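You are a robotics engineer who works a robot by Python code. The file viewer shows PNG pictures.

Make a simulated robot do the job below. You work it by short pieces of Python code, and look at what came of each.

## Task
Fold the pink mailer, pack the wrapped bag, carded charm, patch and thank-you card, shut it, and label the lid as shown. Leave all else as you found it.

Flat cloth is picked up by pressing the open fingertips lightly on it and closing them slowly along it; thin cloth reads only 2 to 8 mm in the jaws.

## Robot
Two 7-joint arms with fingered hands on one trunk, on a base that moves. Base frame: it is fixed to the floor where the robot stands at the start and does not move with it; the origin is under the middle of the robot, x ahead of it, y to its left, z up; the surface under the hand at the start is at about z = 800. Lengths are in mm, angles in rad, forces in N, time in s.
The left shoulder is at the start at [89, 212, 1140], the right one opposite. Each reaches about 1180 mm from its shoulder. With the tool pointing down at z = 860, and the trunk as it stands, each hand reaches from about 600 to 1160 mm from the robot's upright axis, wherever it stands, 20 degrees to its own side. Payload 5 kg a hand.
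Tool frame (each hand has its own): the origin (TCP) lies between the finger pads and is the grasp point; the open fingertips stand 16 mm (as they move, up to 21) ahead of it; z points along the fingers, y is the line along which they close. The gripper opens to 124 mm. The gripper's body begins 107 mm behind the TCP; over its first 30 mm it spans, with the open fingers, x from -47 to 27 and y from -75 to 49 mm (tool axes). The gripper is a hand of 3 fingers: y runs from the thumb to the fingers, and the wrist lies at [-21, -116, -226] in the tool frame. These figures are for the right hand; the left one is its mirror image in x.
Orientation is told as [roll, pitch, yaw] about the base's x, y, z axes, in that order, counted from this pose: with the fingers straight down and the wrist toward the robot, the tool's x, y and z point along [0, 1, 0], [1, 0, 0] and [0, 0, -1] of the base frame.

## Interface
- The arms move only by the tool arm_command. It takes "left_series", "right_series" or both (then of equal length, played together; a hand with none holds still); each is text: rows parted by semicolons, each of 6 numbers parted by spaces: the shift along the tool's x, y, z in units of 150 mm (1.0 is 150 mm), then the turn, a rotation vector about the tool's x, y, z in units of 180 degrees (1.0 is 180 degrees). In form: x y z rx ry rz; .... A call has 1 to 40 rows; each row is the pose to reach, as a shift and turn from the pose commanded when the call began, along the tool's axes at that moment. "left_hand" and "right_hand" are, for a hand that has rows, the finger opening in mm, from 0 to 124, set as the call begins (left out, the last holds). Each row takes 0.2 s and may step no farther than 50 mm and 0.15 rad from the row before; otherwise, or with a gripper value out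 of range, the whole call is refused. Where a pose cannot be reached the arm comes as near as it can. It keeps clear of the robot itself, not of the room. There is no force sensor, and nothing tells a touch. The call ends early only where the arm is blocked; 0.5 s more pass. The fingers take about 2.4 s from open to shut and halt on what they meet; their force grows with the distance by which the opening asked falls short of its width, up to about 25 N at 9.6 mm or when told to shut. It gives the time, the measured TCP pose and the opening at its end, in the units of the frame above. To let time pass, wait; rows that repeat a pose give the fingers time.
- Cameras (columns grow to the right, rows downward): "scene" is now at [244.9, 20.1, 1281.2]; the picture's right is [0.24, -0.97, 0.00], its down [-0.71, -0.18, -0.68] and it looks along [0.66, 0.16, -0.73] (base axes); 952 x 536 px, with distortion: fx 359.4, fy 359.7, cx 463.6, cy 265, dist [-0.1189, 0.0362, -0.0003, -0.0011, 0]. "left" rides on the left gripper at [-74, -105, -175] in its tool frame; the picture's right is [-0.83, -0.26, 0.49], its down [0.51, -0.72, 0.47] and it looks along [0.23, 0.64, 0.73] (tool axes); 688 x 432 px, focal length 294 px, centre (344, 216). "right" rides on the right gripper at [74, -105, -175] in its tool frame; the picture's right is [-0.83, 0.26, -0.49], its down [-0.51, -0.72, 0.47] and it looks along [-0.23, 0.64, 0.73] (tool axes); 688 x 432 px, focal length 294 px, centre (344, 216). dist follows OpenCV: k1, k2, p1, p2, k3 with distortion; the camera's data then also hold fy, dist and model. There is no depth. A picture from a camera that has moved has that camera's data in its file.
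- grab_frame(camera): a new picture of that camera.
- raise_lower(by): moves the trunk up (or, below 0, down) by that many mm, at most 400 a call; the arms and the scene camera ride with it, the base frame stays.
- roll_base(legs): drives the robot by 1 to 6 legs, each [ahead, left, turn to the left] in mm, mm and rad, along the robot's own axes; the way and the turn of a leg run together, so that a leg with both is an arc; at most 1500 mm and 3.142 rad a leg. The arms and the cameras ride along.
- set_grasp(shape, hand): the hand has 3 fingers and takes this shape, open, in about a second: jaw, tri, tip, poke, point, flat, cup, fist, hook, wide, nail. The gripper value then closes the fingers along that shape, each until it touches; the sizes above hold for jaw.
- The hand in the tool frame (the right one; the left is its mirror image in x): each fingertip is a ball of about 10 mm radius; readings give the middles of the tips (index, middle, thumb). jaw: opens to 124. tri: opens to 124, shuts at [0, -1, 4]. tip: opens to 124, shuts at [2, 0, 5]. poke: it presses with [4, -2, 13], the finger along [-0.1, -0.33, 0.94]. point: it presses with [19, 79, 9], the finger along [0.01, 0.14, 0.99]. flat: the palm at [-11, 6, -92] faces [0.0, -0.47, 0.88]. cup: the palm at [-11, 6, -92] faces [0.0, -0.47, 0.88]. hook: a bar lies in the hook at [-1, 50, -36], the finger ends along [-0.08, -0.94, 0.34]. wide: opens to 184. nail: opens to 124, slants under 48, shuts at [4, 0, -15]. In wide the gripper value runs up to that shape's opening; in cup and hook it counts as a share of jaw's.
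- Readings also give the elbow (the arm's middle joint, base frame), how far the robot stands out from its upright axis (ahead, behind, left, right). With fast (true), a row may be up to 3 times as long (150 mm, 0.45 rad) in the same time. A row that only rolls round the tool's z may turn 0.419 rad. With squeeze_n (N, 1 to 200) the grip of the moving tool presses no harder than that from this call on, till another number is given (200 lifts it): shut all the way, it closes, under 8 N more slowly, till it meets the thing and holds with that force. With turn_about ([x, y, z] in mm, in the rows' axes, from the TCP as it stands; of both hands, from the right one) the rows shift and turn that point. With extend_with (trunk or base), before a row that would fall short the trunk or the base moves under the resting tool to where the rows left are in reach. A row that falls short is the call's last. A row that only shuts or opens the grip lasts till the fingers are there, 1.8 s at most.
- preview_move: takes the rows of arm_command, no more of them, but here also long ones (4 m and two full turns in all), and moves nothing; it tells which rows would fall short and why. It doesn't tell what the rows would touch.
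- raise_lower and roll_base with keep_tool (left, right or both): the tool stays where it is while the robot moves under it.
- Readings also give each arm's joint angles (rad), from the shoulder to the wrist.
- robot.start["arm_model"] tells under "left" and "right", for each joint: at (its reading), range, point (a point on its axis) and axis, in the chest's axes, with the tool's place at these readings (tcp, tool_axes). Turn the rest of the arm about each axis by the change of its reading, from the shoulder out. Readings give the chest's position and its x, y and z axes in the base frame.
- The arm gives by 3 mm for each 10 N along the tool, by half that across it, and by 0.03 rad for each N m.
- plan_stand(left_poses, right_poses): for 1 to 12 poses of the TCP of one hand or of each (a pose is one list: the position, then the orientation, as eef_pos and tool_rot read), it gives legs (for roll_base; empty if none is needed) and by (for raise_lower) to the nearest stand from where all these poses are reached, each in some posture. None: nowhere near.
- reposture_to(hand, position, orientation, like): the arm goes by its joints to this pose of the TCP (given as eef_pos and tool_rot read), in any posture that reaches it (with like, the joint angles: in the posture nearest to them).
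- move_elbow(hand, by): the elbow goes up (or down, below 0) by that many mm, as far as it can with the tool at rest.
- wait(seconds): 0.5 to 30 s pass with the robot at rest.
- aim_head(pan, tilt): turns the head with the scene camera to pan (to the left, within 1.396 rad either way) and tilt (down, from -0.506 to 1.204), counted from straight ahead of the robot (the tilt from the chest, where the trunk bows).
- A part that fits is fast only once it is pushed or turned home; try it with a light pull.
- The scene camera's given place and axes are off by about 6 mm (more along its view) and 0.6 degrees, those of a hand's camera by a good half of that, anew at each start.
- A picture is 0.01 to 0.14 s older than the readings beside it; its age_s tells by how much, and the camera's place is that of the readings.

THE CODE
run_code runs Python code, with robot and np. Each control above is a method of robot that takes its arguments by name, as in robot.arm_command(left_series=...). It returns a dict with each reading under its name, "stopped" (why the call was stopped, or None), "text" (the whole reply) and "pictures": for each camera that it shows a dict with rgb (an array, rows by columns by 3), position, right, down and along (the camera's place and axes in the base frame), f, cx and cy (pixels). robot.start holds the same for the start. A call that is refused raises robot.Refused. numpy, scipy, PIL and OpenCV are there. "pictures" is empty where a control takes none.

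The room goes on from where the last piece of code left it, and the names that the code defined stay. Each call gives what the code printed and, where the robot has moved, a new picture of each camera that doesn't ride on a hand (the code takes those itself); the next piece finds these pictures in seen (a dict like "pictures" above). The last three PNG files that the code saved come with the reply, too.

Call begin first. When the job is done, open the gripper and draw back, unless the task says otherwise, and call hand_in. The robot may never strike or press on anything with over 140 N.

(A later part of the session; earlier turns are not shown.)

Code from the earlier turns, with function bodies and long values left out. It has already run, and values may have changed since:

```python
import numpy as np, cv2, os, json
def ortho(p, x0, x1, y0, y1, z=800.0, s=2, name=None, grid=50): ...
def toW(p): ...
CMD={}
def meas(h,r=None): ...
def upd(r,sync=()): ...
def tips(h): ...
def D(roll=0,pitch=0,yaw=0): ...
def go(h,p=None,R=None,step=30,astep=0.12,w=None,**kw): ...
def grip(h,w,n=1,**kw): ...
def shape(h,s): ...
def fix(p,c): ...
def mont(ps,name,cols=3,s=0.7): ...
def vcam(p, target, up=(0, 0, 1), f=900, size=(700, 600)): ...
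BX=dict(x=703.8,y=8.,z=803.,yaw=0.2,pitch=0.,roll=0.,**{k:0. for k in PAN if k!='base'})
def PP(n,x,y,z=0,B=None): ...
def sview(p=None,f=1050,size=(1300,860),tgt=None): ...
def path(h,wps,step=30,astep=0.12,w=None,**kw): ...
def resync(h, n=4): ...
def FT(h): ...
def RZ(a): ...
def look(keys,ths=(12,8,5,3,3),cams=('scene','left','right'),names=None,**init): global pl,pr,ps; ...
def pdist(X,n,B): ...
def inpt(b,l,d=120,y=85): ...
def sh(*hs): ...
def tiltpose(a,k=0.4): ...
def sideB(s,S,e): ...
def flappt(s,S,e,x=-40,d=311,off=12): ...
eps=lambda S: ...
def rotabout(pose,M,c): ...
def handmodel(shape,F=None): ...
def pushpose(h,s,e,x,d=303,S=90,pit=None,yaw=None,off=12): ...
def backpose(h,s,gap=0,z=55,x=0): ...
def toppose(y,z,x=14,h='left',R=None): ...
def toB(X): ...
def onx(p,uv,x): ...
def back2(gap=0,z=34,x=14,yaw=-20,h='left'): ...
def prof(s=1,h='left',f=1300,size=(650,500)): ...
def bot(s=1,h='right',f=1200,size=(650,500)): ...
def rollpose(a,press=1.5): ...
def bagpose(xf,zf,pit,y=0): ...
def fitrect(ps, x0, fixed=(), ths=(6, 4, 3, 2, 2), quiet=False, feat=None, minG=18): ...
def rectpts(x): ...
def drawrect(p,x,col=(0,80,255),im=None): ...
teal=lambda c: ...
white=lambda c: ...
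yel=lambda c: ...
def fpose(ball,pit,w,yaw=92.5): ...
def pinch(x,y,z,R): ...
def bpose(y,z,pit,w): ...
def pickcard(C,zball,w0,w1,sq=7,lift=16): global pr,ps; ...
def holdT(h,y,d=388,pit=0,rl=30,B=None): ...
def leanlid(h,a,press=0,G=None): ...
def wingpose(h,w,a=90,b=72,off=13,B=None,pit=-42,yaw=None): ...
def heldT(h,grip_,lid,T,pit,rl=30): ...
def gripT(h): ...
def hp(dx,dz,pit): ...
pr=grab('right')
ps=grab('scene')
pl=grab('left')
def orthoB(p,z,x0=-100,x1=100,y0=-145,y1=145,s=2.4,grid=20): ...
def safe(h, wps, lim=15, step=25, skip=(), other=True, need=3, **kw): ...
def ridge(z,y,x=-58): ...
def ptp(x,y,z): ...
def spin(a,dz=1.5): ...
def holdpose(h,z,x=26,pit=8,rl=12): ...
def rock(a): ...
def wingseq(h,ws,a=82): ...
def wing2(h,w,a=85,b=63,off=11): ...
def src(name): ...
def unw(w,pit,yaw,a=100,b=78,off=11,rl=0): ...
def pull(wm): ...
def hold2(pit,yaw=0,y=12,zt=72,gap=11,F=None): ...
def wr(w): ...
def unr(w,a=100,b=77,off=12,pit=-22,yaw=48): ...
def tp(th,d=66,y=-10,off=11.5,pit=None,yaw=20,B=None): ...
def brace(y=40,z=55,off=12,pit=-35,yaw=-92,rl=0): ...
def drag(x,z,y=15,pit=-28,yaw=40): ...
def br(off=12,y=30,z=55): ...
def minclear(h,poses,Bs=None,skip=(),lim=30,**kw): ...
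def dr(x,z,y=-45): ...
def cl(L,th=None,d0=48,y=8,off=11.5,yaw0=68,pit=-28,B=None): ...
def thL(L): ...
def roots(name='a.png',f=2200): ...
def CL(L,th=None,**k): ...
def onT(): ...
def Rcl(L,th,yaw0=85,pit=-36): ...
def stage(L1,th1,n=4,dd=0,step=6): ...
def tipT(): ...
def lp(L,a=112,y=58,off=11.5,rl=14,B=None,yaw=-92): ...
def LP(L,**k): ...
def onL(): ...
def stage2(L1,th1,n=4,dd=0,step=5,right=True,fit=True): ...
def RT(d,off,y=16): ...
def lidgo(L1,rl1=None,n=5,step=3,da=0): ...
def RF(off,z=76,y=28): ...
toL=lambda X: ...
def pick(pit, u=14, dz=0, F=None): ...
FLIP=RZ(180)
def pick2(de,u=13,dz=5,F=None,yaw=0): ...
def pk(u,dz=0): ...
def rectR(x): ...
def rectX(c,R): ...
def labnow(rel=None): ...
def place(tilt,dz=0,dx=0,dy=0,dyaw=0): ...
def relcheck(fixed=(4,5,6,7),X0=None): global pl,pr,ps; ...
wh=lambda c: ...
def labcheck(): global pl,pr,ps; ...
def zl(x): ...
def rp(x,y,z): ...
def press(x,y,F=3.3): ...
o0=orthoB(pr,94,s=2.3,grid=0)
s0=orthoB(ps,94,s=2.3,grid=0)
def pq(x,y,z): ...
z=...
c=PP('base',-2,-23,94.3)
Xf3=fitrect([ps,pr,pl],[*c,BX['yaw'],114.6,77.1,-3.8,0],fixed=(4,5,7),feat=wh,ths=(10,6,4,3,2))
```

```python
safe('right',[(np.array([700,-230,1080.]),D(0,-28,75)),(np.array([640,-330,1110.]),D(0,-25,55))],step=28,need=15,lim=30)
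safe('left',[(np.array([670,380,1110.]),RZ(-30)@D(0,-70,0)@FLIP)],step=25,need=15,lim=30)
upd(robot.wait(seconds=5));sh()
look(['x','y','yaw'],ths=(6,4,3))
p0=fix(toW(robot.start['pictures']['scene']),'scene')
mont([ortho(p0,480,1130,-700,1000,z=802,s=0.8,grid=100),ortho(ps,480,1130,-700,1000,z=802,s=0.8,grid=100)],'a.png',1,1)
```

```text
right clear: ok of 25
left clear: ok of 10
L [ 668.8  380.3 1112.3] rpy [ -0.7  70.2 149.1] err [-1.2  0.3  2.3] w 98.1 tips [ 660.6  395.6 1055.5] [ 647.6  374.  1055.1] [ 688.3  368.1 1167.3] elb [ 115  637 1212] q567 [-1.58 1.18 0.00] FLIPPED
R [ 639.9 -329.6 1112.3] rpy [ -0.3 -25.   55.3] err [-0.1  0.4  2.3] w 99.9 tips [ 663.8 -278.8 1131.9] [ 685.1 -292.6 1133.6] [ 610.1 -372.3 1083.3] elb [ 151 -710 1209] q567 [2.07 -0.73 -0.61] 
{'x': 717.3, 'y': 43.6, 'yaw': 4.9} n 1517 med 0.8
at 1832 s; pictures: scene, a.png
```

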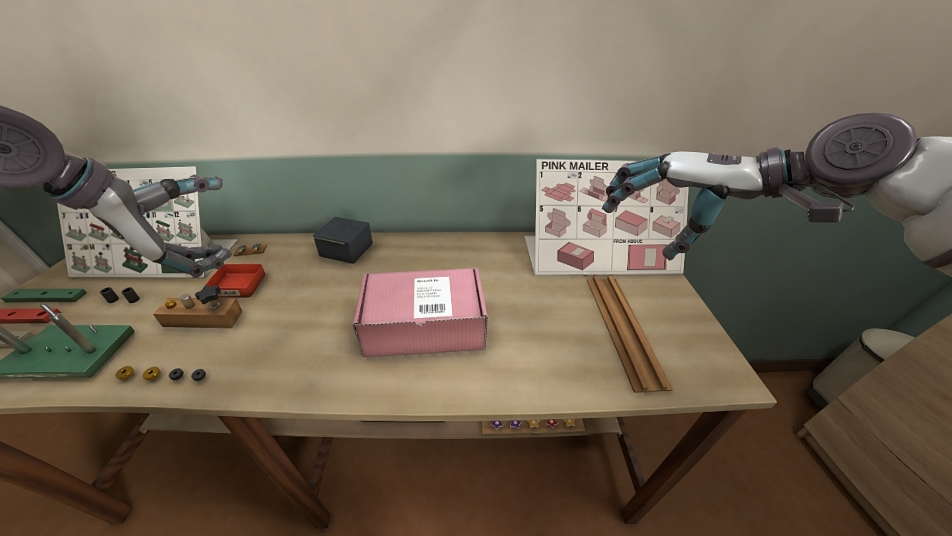

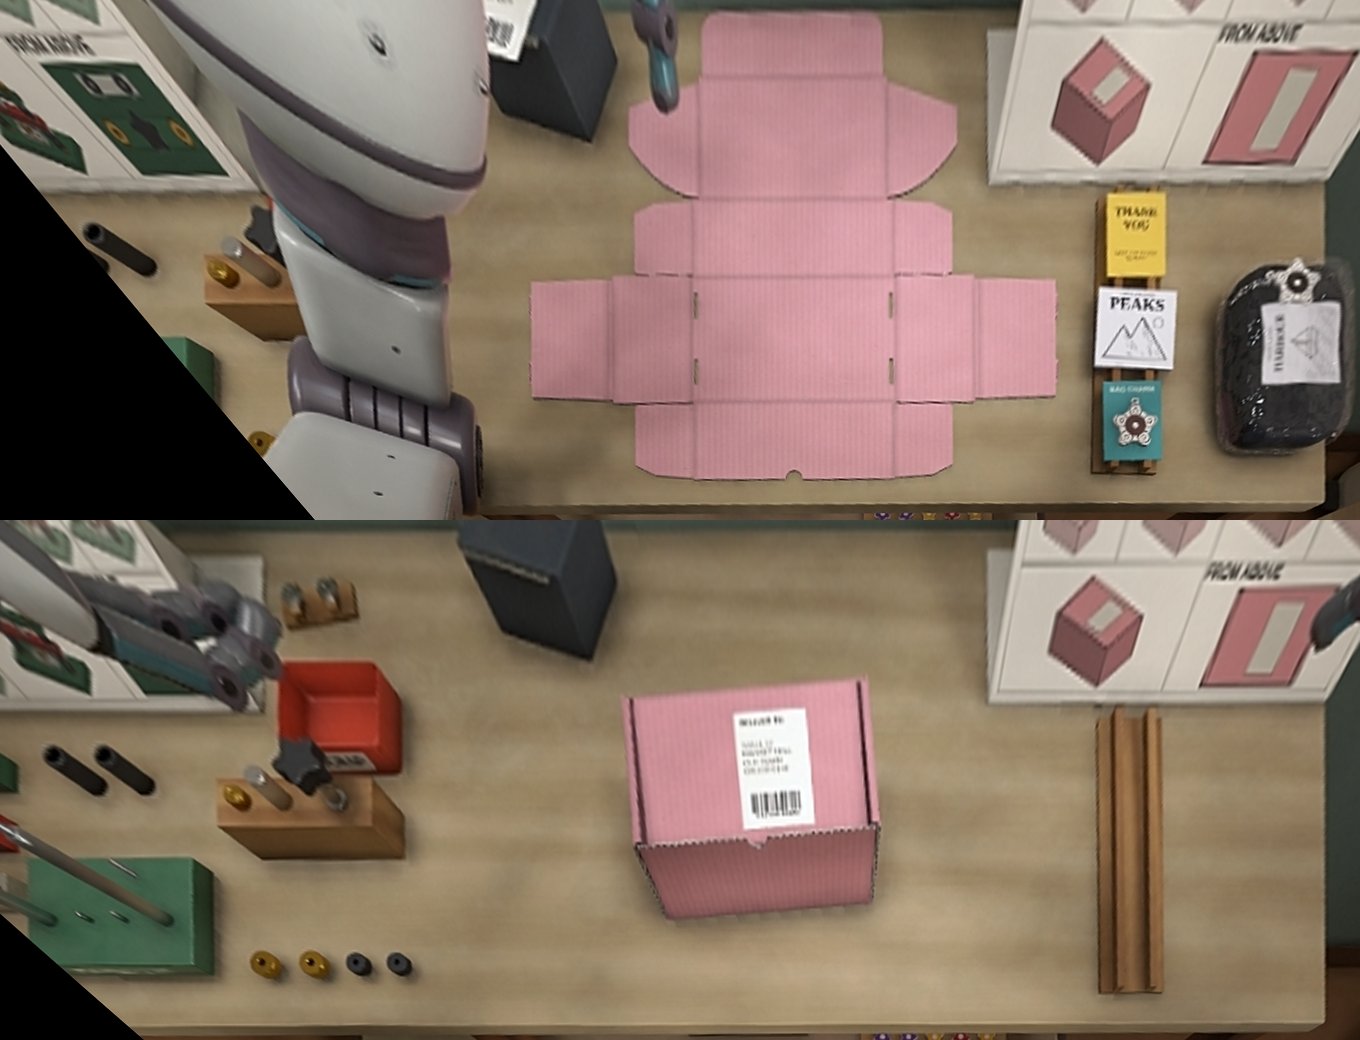

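Request:
hand_in()

```text
Handed in.
```

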